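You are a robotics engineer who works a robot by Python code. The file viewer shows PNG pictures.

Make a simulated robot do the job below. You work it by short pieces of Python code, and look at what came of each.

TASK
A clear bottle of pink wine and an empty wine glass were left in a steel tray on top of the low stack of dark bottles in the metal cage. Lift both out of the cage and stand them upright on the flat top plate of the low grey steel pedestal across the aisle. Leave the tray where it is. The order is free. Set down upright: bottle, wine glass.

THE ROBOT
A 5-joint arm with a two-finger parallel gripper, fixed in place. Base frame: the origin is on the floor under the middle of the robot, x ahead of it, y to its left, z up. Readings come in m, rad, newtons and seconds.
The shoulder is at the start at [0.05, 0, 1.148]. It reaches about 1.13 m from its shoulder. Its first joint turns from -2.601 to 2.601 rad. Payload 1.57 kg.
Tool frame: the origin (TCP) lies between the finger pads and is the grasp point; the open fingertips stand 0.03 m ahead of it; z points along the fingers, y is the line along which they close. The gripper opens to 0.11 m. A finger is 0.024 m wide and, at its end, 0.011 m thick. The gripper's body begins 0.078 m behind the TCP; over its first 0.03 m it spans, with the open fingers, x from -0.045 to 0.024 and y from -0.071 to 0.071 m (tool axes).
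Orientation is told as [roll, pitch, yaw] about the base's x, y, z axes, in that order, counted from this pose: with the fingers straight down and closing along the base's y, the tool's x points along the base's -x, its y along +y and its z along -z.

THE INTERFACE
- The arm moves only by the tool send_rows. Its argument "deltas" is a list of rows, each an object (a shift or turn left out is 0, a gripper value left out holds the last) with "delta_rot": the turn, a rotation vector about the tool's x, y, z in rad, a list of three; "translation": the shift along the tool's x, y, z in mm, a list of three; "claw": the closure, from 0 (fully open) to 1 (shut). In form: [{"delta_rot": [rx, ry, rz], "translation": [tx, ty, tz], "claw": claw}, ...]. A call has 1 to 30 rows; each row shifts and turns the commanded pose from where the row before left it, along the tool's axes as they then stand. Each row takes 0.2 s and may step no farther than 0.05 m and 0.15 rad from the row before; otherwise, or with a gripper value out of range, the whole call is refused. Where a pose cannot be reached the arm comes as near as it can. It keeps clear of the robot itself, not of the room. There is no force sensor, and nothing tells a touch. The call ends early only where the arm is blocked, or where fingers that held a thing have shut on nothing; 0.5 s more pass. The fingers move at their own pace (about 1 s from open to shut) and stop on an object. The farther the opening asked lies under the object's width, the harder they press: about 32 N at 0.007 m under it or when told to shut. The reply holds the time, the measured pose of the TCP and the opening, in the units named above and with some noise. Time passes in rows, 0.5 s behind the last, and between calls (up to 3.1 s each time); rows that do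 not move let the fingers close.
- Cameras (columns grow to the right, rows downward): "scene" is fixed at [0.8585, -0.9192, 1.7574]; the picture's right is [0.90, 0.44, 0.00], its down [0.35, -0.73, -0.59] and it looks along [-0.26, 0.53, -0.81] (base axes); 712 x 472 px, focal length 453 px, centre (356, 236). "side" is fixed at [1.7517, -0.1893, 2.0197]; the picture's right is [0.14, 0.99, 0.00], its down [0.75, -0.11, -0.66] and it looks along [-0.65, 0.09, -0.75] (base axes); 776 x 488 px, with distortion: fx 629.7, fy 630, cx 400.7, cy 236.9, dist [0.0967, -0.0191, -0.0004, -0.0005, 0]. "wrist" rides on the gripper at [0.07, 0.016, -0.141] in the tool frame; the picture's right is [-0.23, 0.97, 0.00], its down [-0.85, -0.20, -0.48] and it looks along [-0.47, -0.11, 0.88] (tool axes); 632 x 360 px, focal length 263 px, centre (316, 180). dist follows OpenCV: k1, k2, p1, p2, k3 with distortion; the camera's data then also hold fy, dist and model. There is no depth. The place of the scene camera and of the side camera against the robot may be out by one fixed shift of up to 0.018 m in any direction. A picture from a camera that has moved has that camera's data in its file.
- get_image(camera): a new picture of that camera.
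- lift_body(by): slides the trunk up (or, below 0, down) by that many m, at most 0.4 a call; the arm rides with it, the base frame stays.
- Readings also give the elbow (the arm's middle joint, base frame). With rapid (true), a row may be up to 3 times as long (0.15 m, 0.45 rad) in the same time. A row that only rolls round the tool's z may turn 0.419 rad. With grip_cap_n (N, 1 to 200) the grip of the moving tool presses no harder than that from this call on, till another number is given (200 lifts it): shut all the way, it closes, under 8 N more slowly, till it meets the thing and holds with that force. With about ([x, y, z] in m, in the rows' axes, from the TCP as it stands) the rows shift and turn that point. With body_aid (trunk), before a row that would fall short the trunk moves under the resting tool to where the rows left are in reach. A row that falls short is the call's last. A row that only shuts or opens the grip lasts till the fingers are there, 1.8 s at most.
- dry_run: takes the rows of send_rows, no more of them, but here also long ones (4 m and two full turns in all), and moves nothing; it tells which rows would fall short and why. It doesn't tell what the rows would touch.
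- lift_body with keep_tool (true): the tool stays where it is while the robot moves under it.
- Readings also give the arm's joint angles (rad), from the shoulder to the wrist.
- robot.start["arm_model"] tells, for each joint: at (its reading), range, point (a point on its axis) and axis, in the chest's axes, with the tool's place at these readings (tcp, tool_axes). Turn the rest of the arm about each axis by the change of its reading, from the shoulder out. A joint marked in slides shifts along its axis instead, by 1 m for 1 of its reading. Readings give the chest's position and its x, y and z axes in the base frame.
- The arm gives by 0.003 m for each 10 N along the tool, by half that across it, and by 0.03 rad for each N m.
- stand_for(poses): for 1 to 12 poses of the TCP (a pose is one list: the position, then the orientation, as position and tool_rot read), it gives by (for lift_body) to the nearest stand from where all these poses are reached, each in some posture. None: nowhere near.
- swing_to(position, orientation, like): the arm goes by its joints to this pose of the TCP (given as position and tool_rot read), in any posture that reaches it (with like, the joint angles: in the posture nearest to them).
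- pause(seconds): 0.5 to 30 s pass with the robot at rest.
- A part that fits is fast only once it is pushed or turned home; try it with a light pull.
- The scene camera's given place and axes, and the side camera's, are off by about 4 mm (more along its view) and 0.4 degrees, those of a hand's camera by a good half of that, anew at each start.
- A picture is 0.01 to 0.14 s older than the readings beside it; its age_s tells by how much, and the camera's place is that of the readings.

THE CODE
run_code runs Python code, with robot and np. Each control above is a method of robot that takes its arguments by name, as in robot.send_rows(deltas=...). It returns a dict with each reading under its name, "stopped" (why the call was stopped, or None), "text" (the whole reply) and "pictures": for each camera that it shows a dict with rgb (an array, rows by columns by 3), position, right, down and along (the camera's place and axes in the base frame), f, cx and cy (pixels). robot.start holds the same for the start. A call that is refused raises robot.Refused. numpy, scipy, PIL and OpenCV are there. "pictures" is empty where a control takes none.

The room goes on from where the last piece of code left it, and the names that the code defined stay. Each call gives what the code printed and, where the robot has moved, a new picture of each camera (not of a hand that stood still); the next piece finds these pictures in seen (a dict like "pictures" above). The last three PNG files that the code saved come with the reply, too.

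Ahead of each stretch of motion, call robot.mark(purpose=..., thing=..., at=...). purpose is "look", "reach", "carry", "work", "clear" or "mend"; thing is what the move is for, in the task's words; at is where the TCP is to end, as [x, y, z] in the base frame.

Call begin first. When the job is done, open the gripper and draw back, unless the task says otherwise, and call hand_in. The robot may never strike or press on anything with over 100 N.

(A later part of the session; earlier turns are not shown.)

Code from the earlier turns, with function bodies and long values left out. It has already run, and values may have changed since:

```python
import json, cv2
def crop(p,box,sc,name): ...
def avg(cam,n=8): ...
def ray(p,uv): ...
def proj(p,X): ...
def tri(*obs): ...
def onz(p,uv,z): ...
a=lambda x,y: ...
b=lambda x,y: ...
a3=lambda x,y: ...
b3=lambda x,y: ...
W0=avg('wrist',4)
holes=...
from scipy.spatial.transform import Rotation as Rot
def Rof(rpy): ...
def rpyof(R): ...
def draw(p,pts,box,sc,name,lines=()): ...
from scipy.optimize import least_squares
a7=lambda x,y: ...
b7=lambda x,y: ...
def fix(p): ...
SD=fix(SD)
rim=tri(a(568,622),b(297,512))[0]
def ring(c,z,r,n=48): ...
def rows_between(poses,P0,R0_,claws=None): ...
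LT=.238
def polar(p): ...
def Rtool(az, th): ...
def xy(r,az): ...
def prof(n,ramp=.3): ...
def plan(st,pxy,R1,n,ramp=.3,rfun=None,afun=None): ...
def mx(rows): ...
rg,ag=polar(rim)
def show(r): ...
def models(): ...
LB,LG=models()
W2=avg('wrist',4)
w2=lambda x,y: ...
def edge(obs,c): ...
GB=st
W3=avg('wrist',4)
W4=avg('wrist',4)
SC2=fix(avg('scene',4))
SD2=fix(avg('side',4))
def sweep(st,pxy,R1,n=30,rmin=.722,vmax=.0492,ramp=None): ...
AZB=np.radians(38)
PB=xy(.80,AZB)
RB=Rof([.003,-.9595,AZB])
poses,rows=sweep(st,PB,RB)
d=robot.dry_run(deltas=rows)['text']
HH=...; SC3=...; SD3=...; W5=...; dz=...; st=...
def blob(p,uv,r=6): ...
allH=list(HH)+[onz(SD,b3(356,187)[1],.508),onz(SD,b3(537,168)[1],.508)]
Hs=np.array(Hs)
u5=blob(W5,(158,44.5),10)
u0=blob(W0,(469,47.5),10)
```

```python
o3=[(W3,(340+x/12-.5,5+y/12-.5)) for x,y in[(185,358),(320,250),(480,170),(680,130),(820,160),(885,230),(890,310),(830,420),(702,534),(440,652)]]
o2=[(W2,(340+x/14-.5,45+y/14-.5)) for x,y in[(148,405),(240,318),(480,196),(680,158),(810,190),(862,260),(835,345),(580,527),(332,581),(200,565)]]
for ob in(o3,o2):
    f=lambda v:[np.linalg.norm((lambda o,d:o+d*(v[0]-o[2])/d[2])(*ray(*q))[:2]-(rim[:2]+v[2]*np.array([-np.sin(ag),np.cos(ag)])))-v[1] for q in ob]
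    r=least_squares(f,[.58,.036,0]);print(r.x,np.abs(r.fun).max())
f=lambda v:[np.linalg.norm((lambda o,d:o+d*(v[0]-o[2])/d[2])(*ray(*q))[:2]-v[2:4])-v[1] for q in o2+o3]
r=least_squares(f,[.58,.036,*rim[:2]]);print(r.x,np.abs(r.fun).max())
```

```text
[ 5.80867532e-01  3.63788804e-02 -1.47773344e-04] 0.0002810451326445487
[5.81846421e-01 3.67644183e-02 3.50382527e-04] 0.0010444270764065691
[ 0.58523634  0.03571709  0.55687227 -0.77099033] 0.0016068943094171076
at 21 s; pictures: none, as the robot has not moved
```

```python
st=robot.lift_body(by=-.157);show(st)
W6=avg('wrist',4);SC4=fix(avg('scene',6));SD4=fix(avg('side',6))
c=np.array(st['position'])
L=[ring(c,.508,.036),ring(c,c[2]-.153,.036),ring(c,c[2]+.149,.015)]
draw(SD4,[],(530,170,640,290),8,'b.png',L);draw(SC4,[],(430,40,520,150),8,'c.png',L);draw(W6,Hs,(0,0,632,360),2,'a.png')
```

```text
clock: 22.8
position: [0.6779, 0.4907, 0.6725]
tool_rot: [0.007, -0.952, 0.663]
gripper_width: 0.0737
joint angles: [-0.658, 0.0, 0.0, 0.08, 0.019, -0.613, -0.016]
elbow: [0.4464, 0.3061, 0.8111]
trunk travel left (down, up): [-0.304, 0.666]
chest position: [-0.0001, 0.0045, 0.811]
chest axes: [[1.0, 0.0, -0.0005], [0.0, 1.0, -0.0054], [0.0005, 0.0054, 1.0]]
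at 23 s; pictures: scene, wrist, side, b.png, c.png, a.png
```

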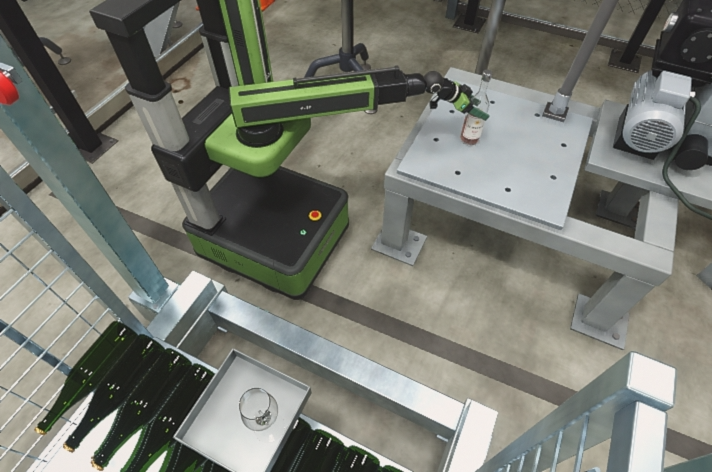

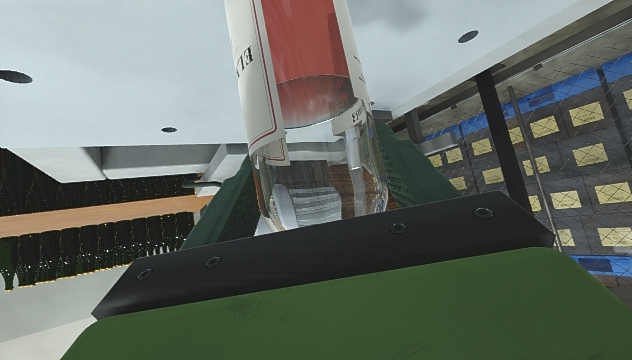

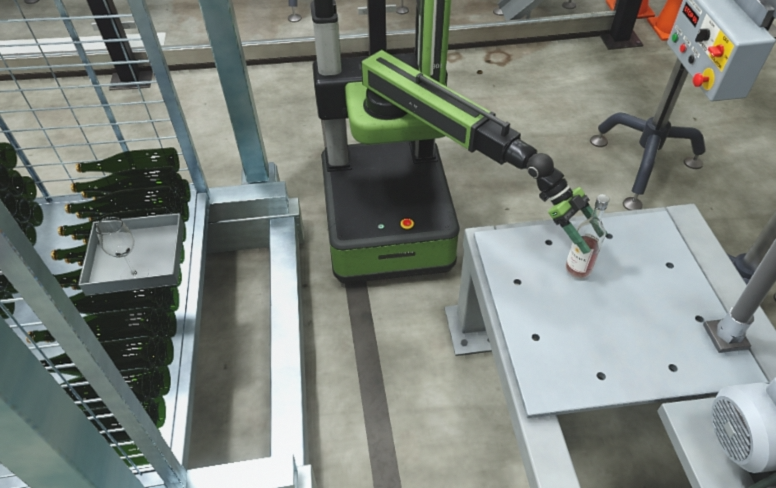

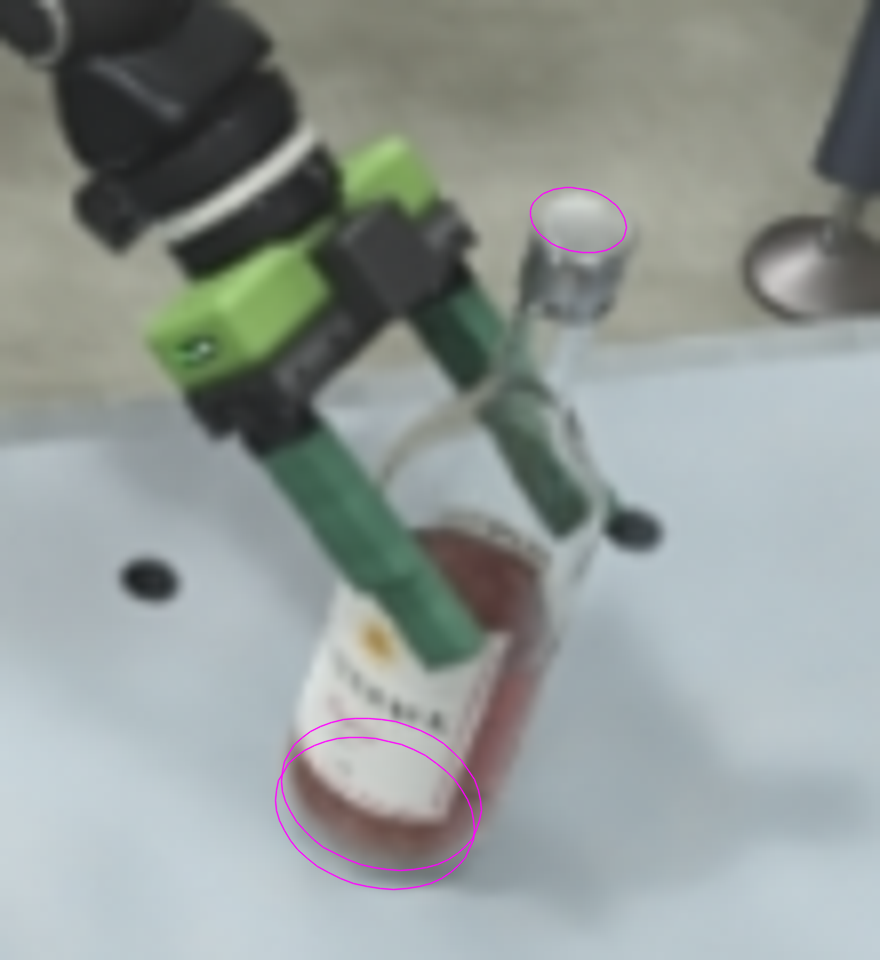

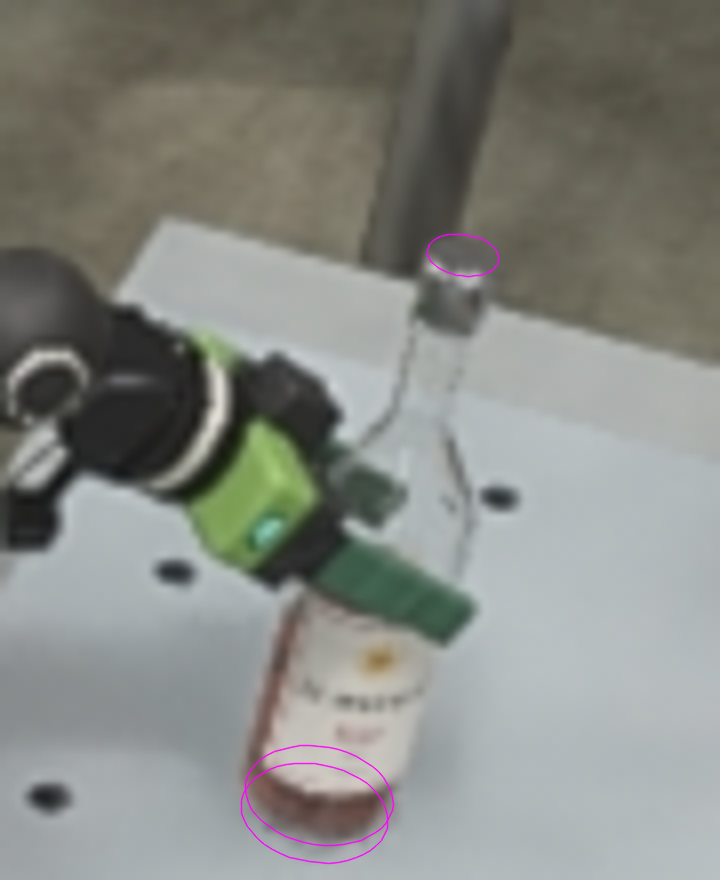

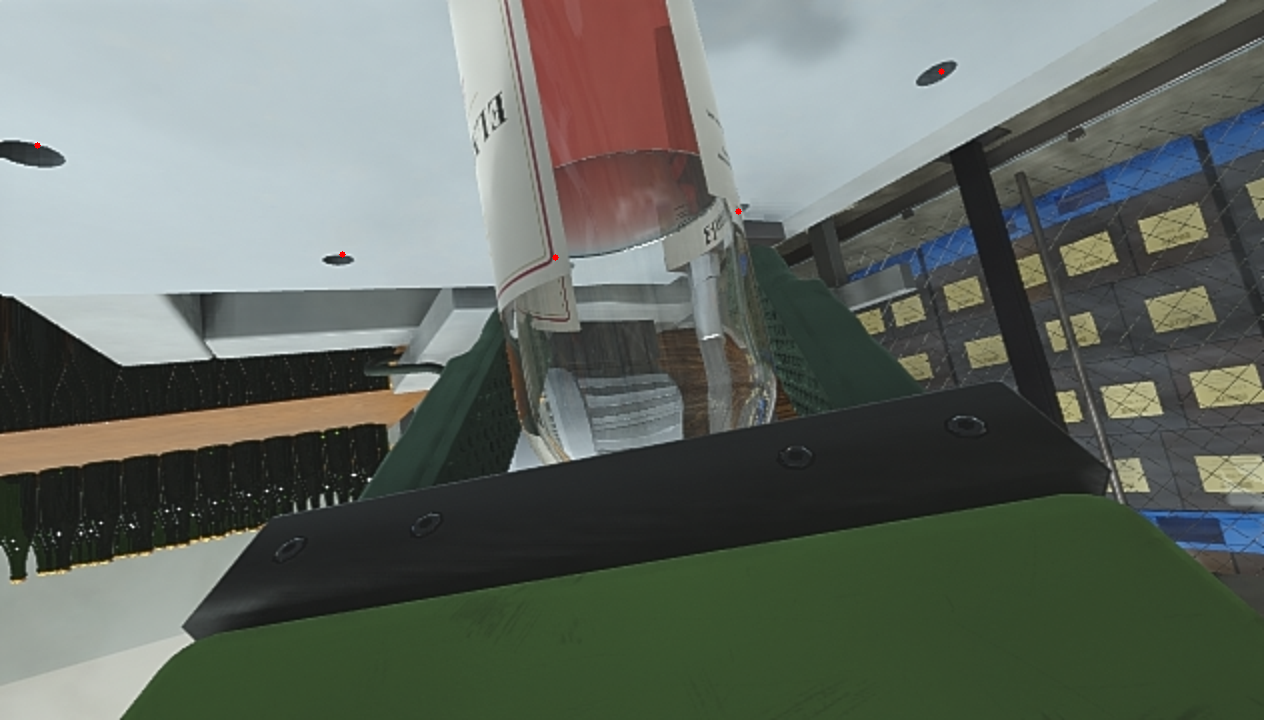

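```python
st=robot.lift_body(by=-.0105);show(st)
W7=avg('wrist',4);SC5=fix(avg('scene',6));SD5=fix(avg('side',6))
def shift(p,q,box):
    x0,y0,x1,y1=box;g=lambda p:p['rgb'].astype(np.float32).mean(2)
    M=np.array([[1,0,x0],[0,1,y0]],np.float32)
    cc,M=cv2.findTransformECC(g(p)[y0:y1,x0:x1],g(q),M,cv2.MOTION_TRANSLATION,(3,100,1e-5),None,1)
    return (M[:,2]-[x0,y0]).round(2),round(cc,3)
print('label in side',shift(SD4,SD5,(568,246,594,272)),'expected',proj(SD4,c-[0,0,.1+.0105])-proj(SD4,c-[0,0,.1]))
print('label in scene',shift(SC4,SC5,(462,118,484,140)),'expected',proj(SC4,c-[0,0,.1+.0105])-proj(SC4,c-[0,0,.1]))
print('label in wrist',shift(W6,W7,(232,40,258,85)),shift(W3,W6,(232,40,258,85)))
for h,u in[(Hs[5],(468,36)),(Hs[2],(169,129))]:
    u6=blob(W6,u,13);u7=blob(W7,np.array(u)+proj(W7,h)[0]-proj(W6,h)[0],13);print(np.array(u7)-u6,proj(W6,h+[0,0,.0105])-proj(W6,h))
draw(SD5,[],(530,170,640,290),8,'b.png')
```

```text
clock: 23.5
position: [0.6779, 0.4906, 0.6633]
tool_rot: [0.005, -0.958, 0.661]
gripper_width: 0.0737
joint angles: [-0.656, 0.0, 0.0, 0.08, 0.021, -0.609, -0.016]
elbow: [0.4478, 0.3053, 0.7998]
trunk travel left (down, up): [-0.293, 0.677]
chest position: [-0.0004, 0.0035, 0.8014]
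chest axes: [[1.0, 0.0, 0.0002], [0.0, 1.0, -0.0049], [-0.0002, 0.0049, 1.0]]
label in side (array([-0.6 ,  1.75]), 0.992) expected [[-0.77643513  2.27308736]]
label in scene (array([-0.4 ,  1.68]), 0.972) expected [[-0.56369129  2.1153352 ]]
label in wrist (array([ 0.01, -0.01]), 0.998) (array([0.03, 0.  ]), 0.91)
[1.82000597 4.58442907] [[2.13360097 7.39576767]]
[0.51512612 3.66408055] [[0.72473926 5.96716064]]
at 24 s; pictures: scene, wrist, side, b.png
```

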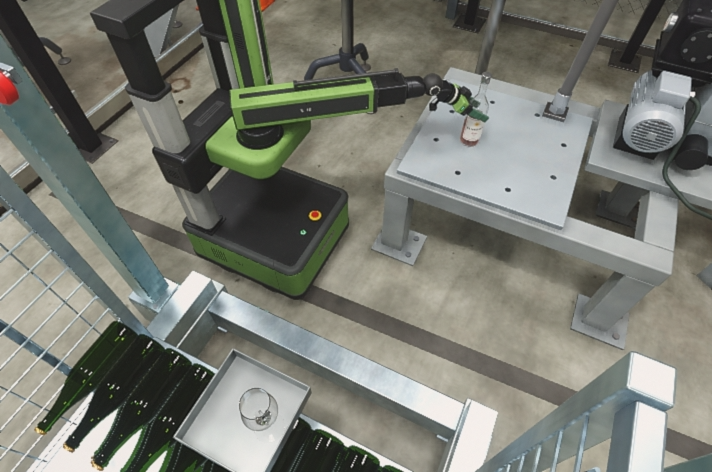

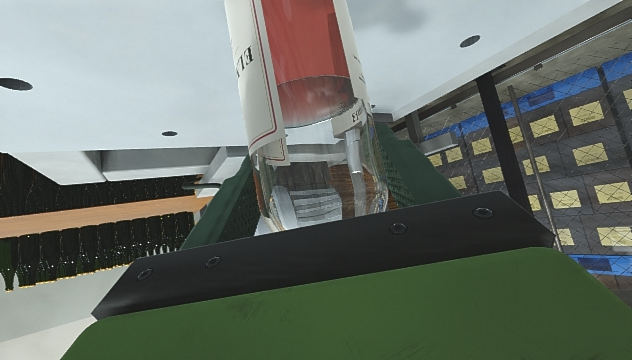

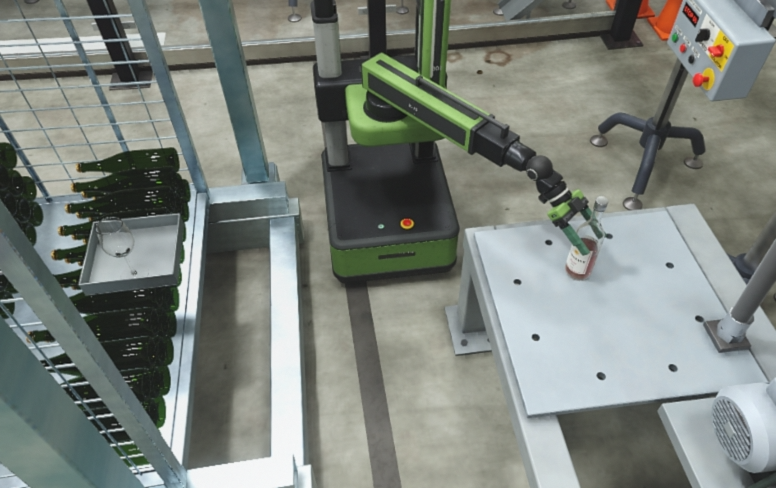

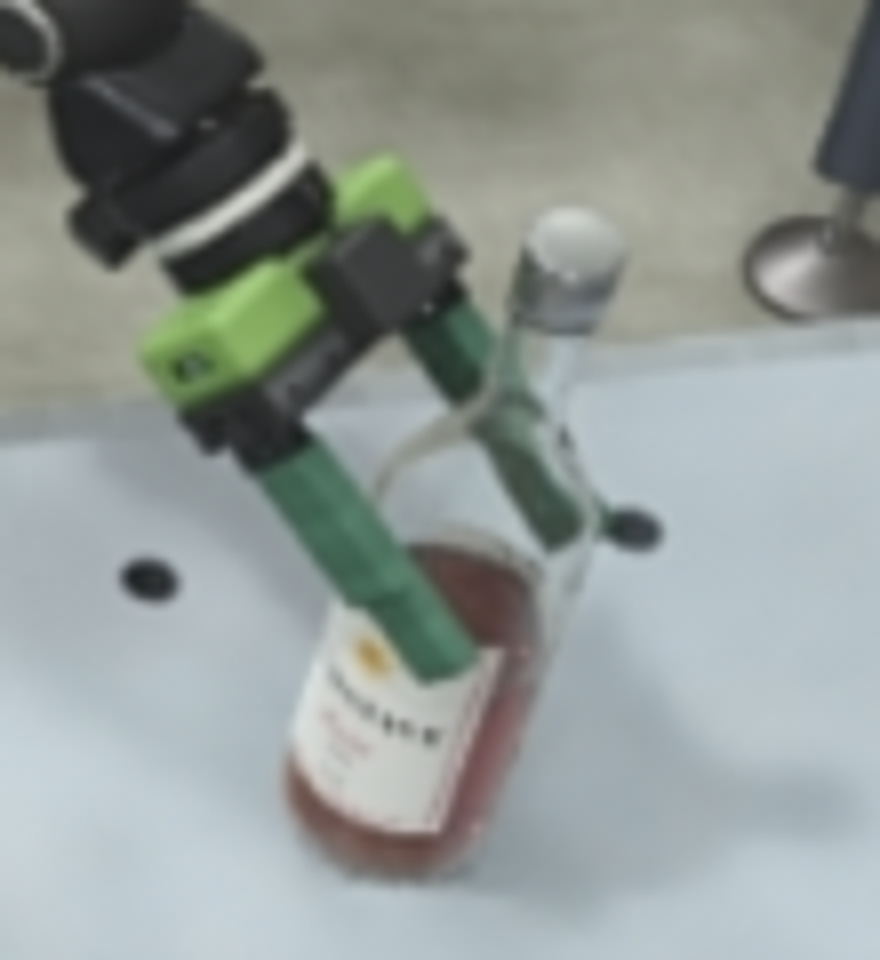

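```python
PLB=st;cbp=np.array(st['position']);TG=np.radians(45)
azb=polar(cbp)[1]
poses,rows=plan(st,xy(.527+LT*np.cos(TG),azb),Rtool(azb,TG),6,.4)
rows=[{'claw':0.0}]+rows
d=robot.dry_run(deltas=rows)['text'];print(d,mx(rows),poses[-1][0])
if d.startswith('every'):
    robot.mark(purpose='clear',thing='bottle',at=poses[-1][0].tolist())
    st=robot.send_rows(deltas=rows);show(st)
    W8=avg('wrist',4)
    draw(W8,Hs,(0,0,632,360),2,'a.png',[ring(cbp,z,.0375) for z in(.511,.6,.66)])
# outline of the glass from the earlier pictures
crop(W4,(345,10,445,150),8,'b.png');crop(W3,(375,90,470,200),8,'c.png')
```

```text
Traceback (most recent call last):
  File "code18", line 6, in <module>
    d=robot.dry_run(deltas=rows)['text'];print(d,mx(rows),poses[-1][0])
                                                 ~~^^^^^^
  File "code6", line 24, in mx
    def mx(rows): return max(np.linalg.norm(r['translation']) for r in rows),max(np.linalg.norm(r['delta_rot']) for r in rows)
                         ~~~^^^^^^^^^^^^^^^^^^^^^^^^^^^^^^^^^^^^^^^^^^^^^^^^
  File "code6", line 24, in <genexpr>
    def mx(rows): return max(np.linalg.norm(r['translation']) for r in rows),max(np.linalg.norm(r['delta_rot']) for r in rows)
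                                            ~^^^^^^^^^^^^^^^
KeyError: 'translation'
at 24 s; pictures: scene, wrist, side
```

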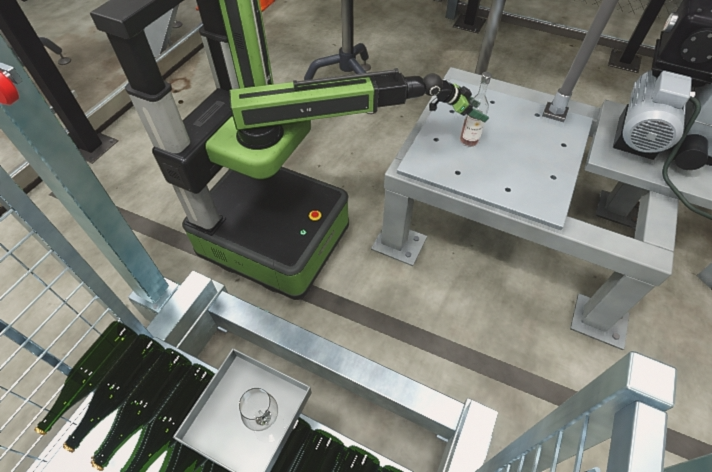

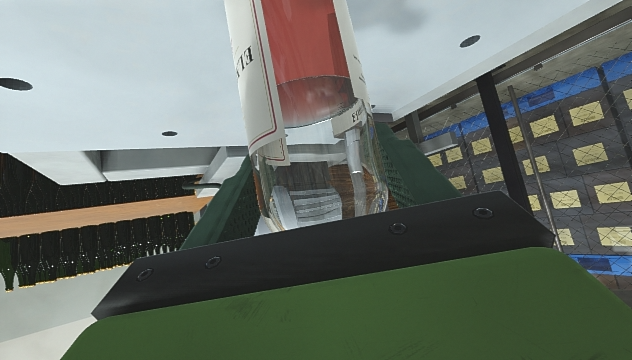

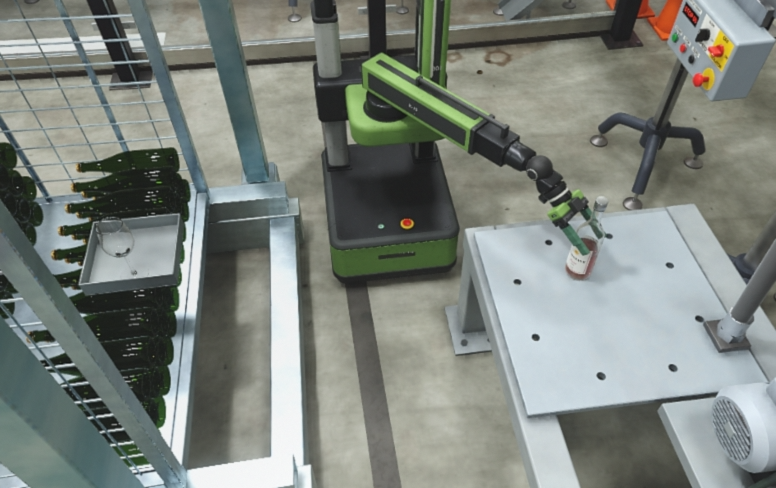

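```python
def mx(rows): return max(np.linalg.norm(r.get('translation',0)) for r in rows),max(np.linalg.norm(r.get('delta_rot',0)) for r in rows)
print(d,mx(rows),poses[-1][0])
if d.startswith('every'):
    robot.mark(purpose='clear',thing='bottle',at=poses[-1][0].tolist())
    st=robot.send_rows(deltas=rows);show(st)
    W8=avg('wrist',4)
    draw(W8,Hs,(0,0,632,360),2,'a.png',[ring(cbp,z,.0375) for z in(.511,.6,.66)])
crop(W4,(345,10,445,150),8,'b.png');crop(W3,(375,90,470,200),8,'c.png')
```

```text
every row is in reach (np.float64(27.52455875326978), np.float64(0.044484943520414655)) [0.59788409 0.4280808  0.63189429]
clock: 26.3
position: [0.5974, 0.4284, 0.629]
tool_rot: [-0.003, -0.784, 0.668]
gripper_width: 0.1098
joint angles: [-0.658, 0.0, 0.0, 0.005, 0.01, -0.784, -0.012]
elbow: [0.3865, 0.2605, 0.7962]
joints allow a turn about the tool's z of: [2.967, -2.967]
trunk travel left (down, up): [-0.293, 0.677]
chest position: [-0.0002, 0.0034, 0.7992]
chest axes: [[1.0, 0.0, 0.0001], [0.0, 1.0, -0.0049], [-0.0001, 0.0049, 1.0]]
at 26 s; pictures: scene, wrist, side, a.png, b.png, c.png
```

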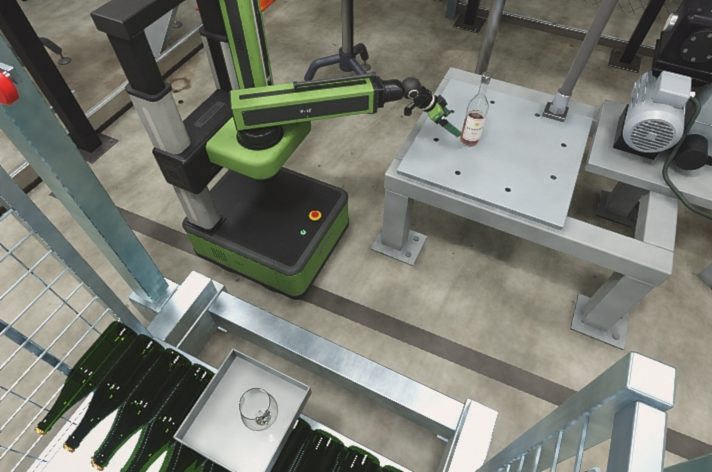

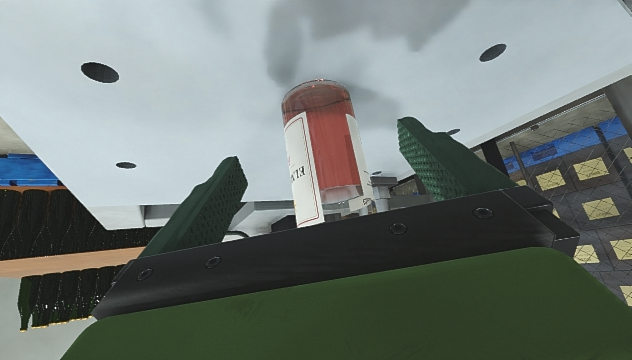

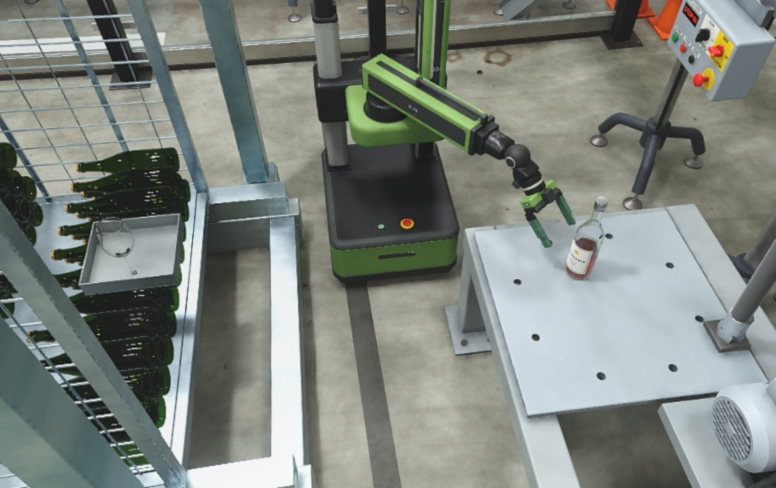

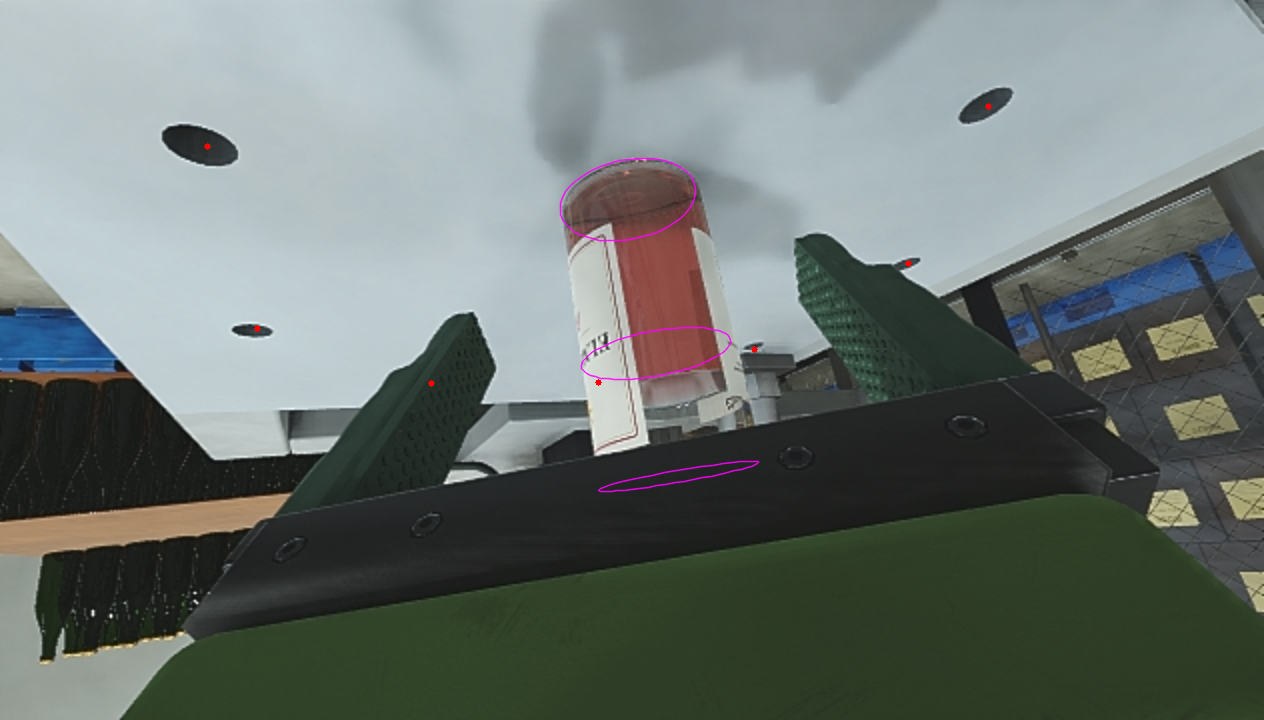

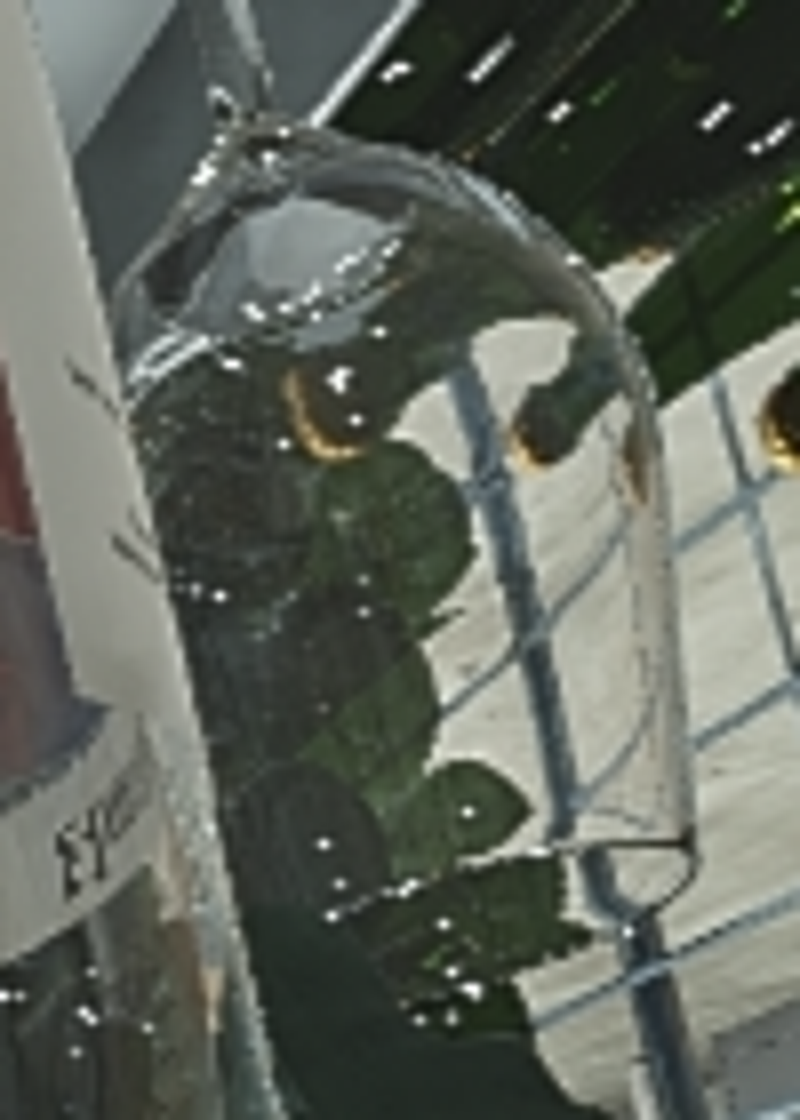

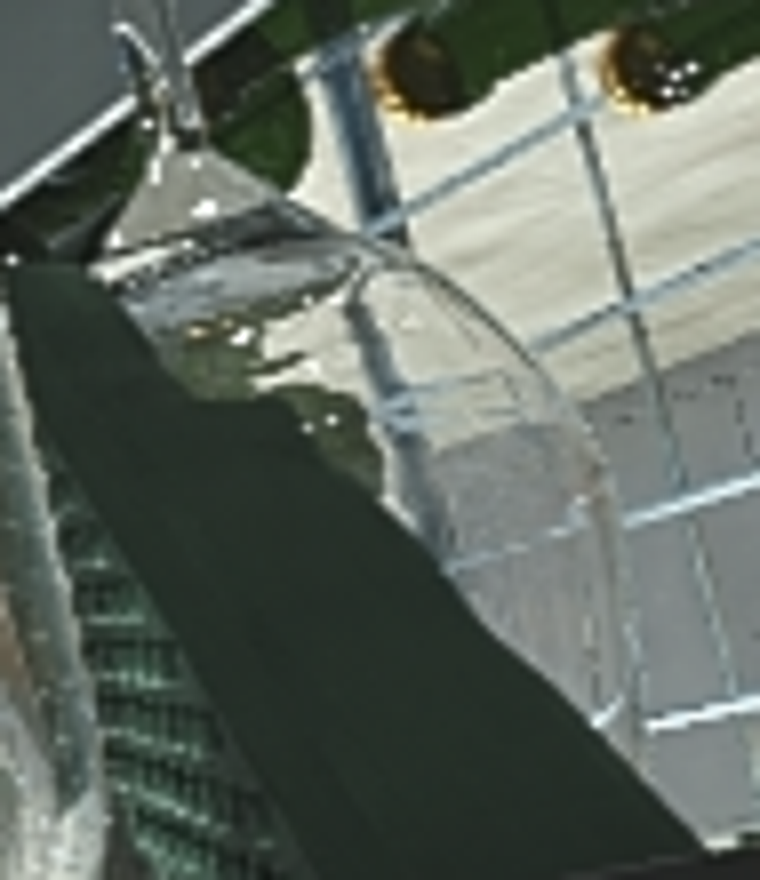

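```python
for x,y in[(450,158),(540,220),(600,285),(645,365),(665,440),(675,550),(688,700),(696,850)]: print(edge((W4,(345+x/8-.5,10+y/8-.5)),rim))
print()
for x,y in[(210,145),(330,220),(420,262),(490,322),(545,380),(592,440),(618,505),(632,600),(645,750)]: print(edge((W3,(375+x/8-.5,90+y/8-.5)),rim))
```

```text
(-0.0235, 0.6791)
(-0.0322, 0.6932)
(-0.0371, 0.7054)
(-0.0398, 0.7183)
(-0.0399, 0.7289)
(-0.0378, 0.7432)
(-0.035, 0.7625)
(-0.0316, 0.7815)

(-0.0043, 0.662)
(-0.0165, 0.6767)
(-0.0256, 0.6856)
(-0.0317, 0.6958)
(-0.036, 0.7049)
(-0.0393, 0.7138)
(-0.0403, 0.7224)
(-0.0392, 0.7341)
(-0.0364, 0.7522)
at 26 s; pictures: none, as the robot has not moved
```

```python
robot.mark(purpose='reach',thing='wine glass',at=[*map(float,xy(rg-.0035,ag)),.7255])
st=robot.lift_body(by=.0925);show(st)
poses,rows=sweep(st,xy(rg-.115,ag),Rtool(ag,TG),30,rmin=.697)
def fingerpts(p,R,w=.055): return np.array([p+R@np.array([x,y,z]) for x in(-.012,.012) for y in(-w-.016,-w,w,w+.016) for z in(.03,0,-.04,-.078)])
print('gap glass',min(np.linalg.norm(fingerpts(*q)[:,:2]-rim[:2],axis=1).min() for q in poses)-.04,'gap bottle',min(np.linalg.norm(fingerpts(*q)[:,:2]-cbp[:2],axis=1).min() for q in poses)-.0375)
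d=robot.dry_run(deltas=rows)['text'];print(d,mx(rows))
gg=min(np.linalg.norm(fingerpts(*q)[:,:2]-c_[:2],axis=1).min() for q in poses for c_ in(rim,cbp))-.04
if d.startswith('every') and gg>.02:
    st=robot.send_rows(deltas=rows);show(st)
    W9=avg('wrist',5)
    LG=[ring(rim,z,r) for z,r in[(.783,.0315),(.722,.040),(.581,.0365)]]
    draw(W9,[],(216,20,436,250),5,'a.png',LG);draw(W9,[],(216,20,436,250),5,'b.png')
```

```text
clock: 27.9
position: [0.5988, 0.4275, 0.7222]
tool_rot: [0.0, -0.784, 0.667]
gripper_width: 0.1098
joint angles: [-0.656, 0.0, 0.0, 0.005, 0.012, -0.784, -0.014]
elbow: [0.3855, 0.2576, 0.8912]
trunk travel left (down, up): [-0.386, 0.584]
chest position: [-0.001, 0.0051, 0.8911]
chest axes: [[1.0, 0.0, 0.0001], [0.0, 1.0, -0.0049], [-0.0001, 0.0049, 1.0]]
len 1.1911821982432538 ramp 0.21499999999999986
gap glass 0.06112578122102146 gap bottle 0.030885123827630277
every row is in reach (np.float64(49.057940882401425), np.float64(0.07073626108806323))
clock: 34.6
position: [0.4945, -0.6778, 0.7259]
tool_rot: [0.001, -0.783, -0.99]
gripper_width: 0.1098
joint angles: [0.995, 0.0, 0.0, 0.127, 0.01, -0.792, -0.01]
elbow: [0.3483, -0.4598, 0.8906]
joints allow a turn about the tool's z of: [2.967, -2.967]
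trunk travel left (down, up): [-0.386, 0.584]
chest position: [-0.001, 0.005, 0.8912]
chest axes: [[1.0, 0.0, 0.0001], [0.0, 1.0, -0.0049], [-0.0001, 0.0049, 1.0]]
at 35 s; pictures: scene, wrist, side, a.png, b.png
```

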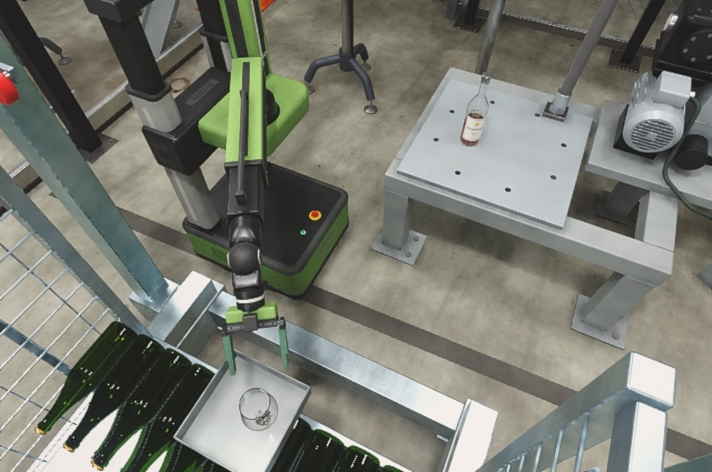

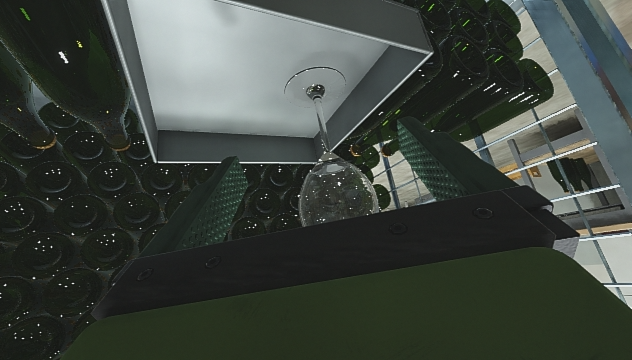

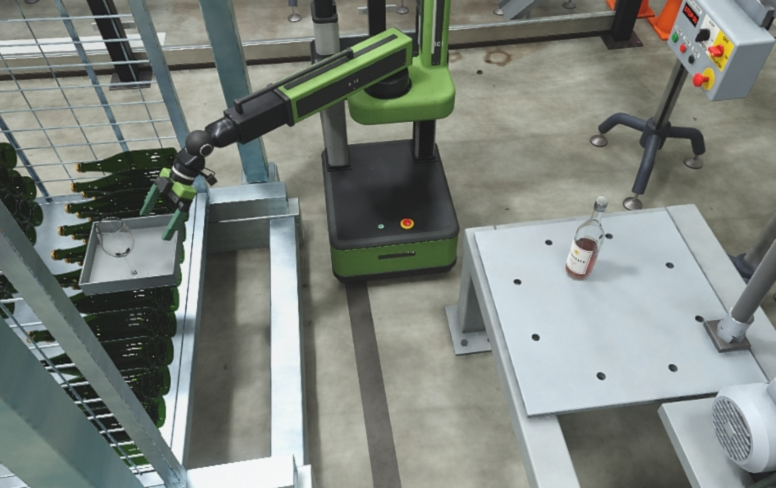

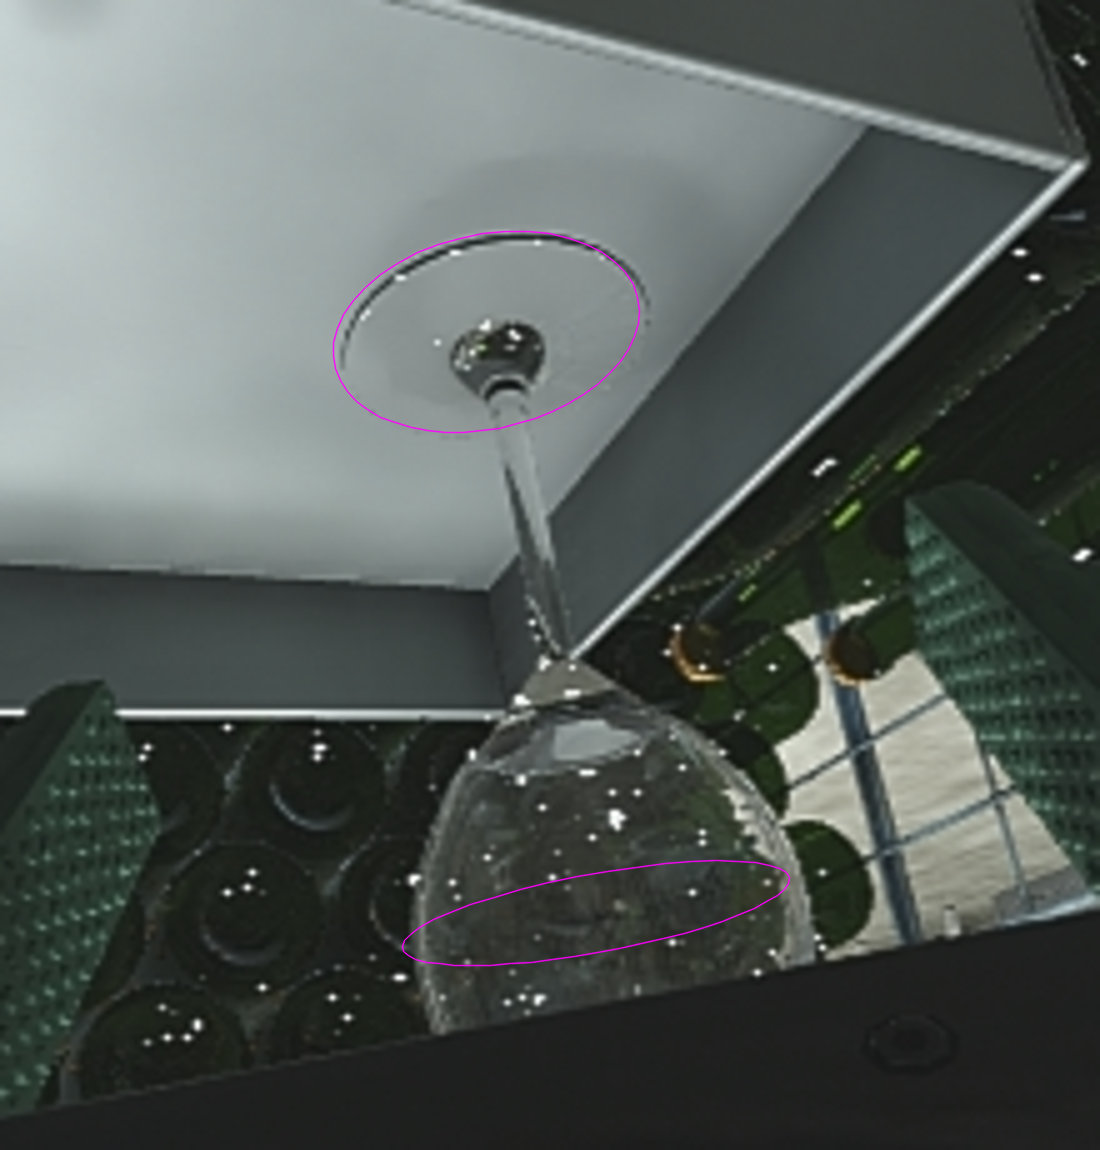

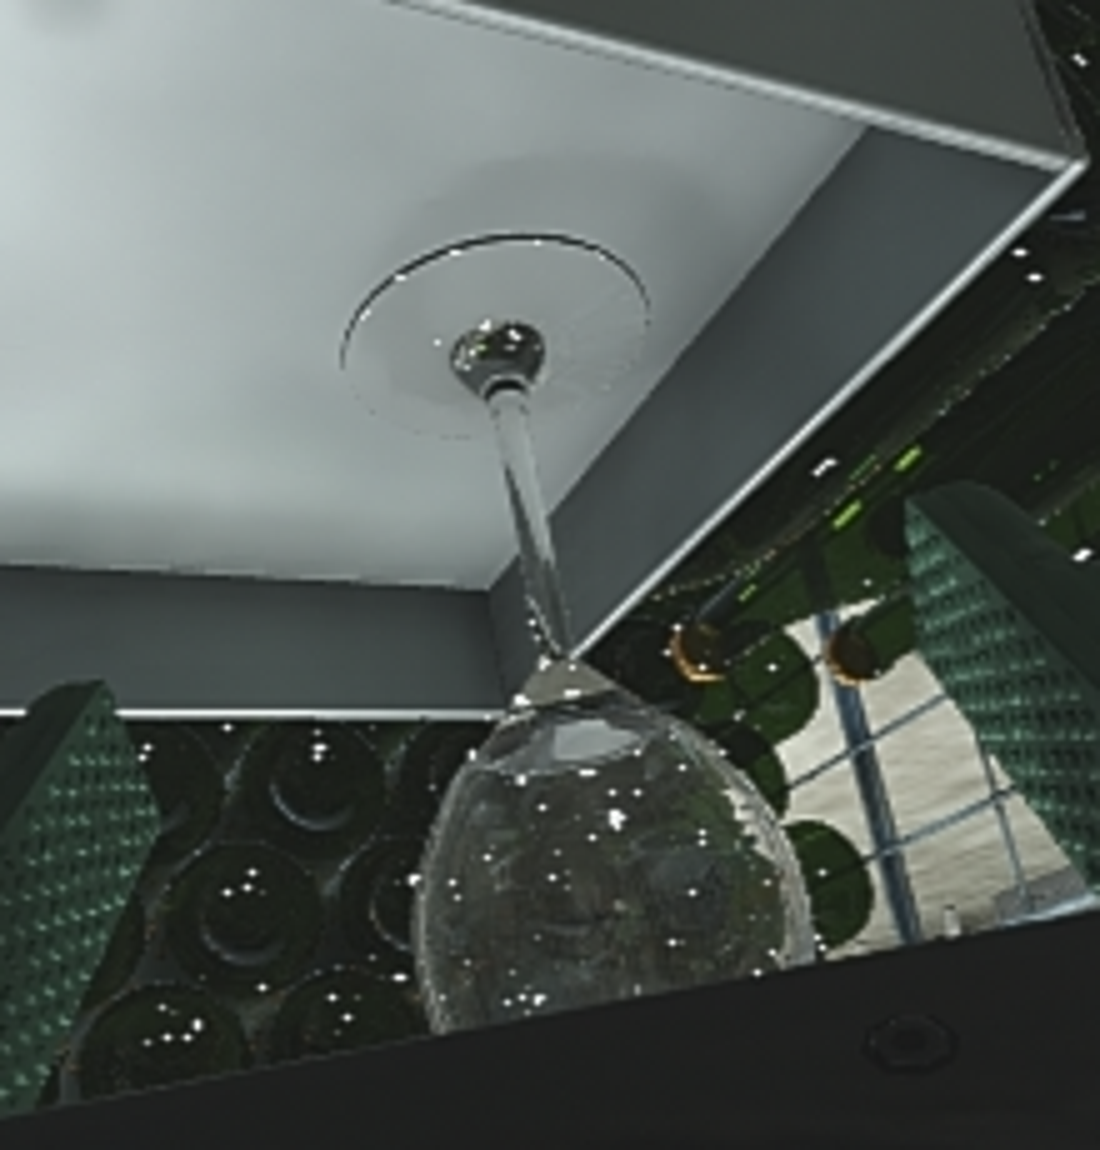

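```python
ag2=ag+.0013/rg
poses,rows=plan(st,xy(rg-.0035,ag2),Rtool(ag2,TG),8,.4)
rows.append({'claw':1.0})
d=robot.dry_run(deltas=rows)['text'];print(d,poses[-1][0])
if d.startswith('every'):
    st=robot.send_rows(deltas=rows,grip_cap_n=10);show(st);GG=st
    W10=avg('wrist',4);SC6=fix(avg('scene',4));SD6=fix(avg('side',4))
    draw(W10,[],(0,0,632,360),2,'a.png',LG);draw(SD6,[],(60,140,220,300),6,'b.png',LG);draw(SC6,[],(160,300,330,472),6,'c.png',LG)
```

```text
every row is in reach [ 0.56065569 -0.77286396  0.72630302]
clock: 39.1
position: [0.5614, -0.7742, 0.7257]
tool_rot: [-0.002, -0.788, -0.987]
gripper_width: 0.0784
joint angles: [0.99, 0.0, 0.0, 0.243, 0.002, -0.787, -0.002]
elbow: [0.4136, -0.5562, 0.8913]
joints allow a turn about the tool's z of: [2.967, -2.967]
trunk travel left (down, up): [-0.386, 0.584]
chest position: [-0.001, 0.005, 0.8912]
chest axes: [[1.0, 0.0, 0.0002], [0.0, 1.0, -0.0049], [-0.0002, 0.0049, 1.0]]
at 39 s; pictures: scene, wrist, side, a.png, b.png, c.png
```

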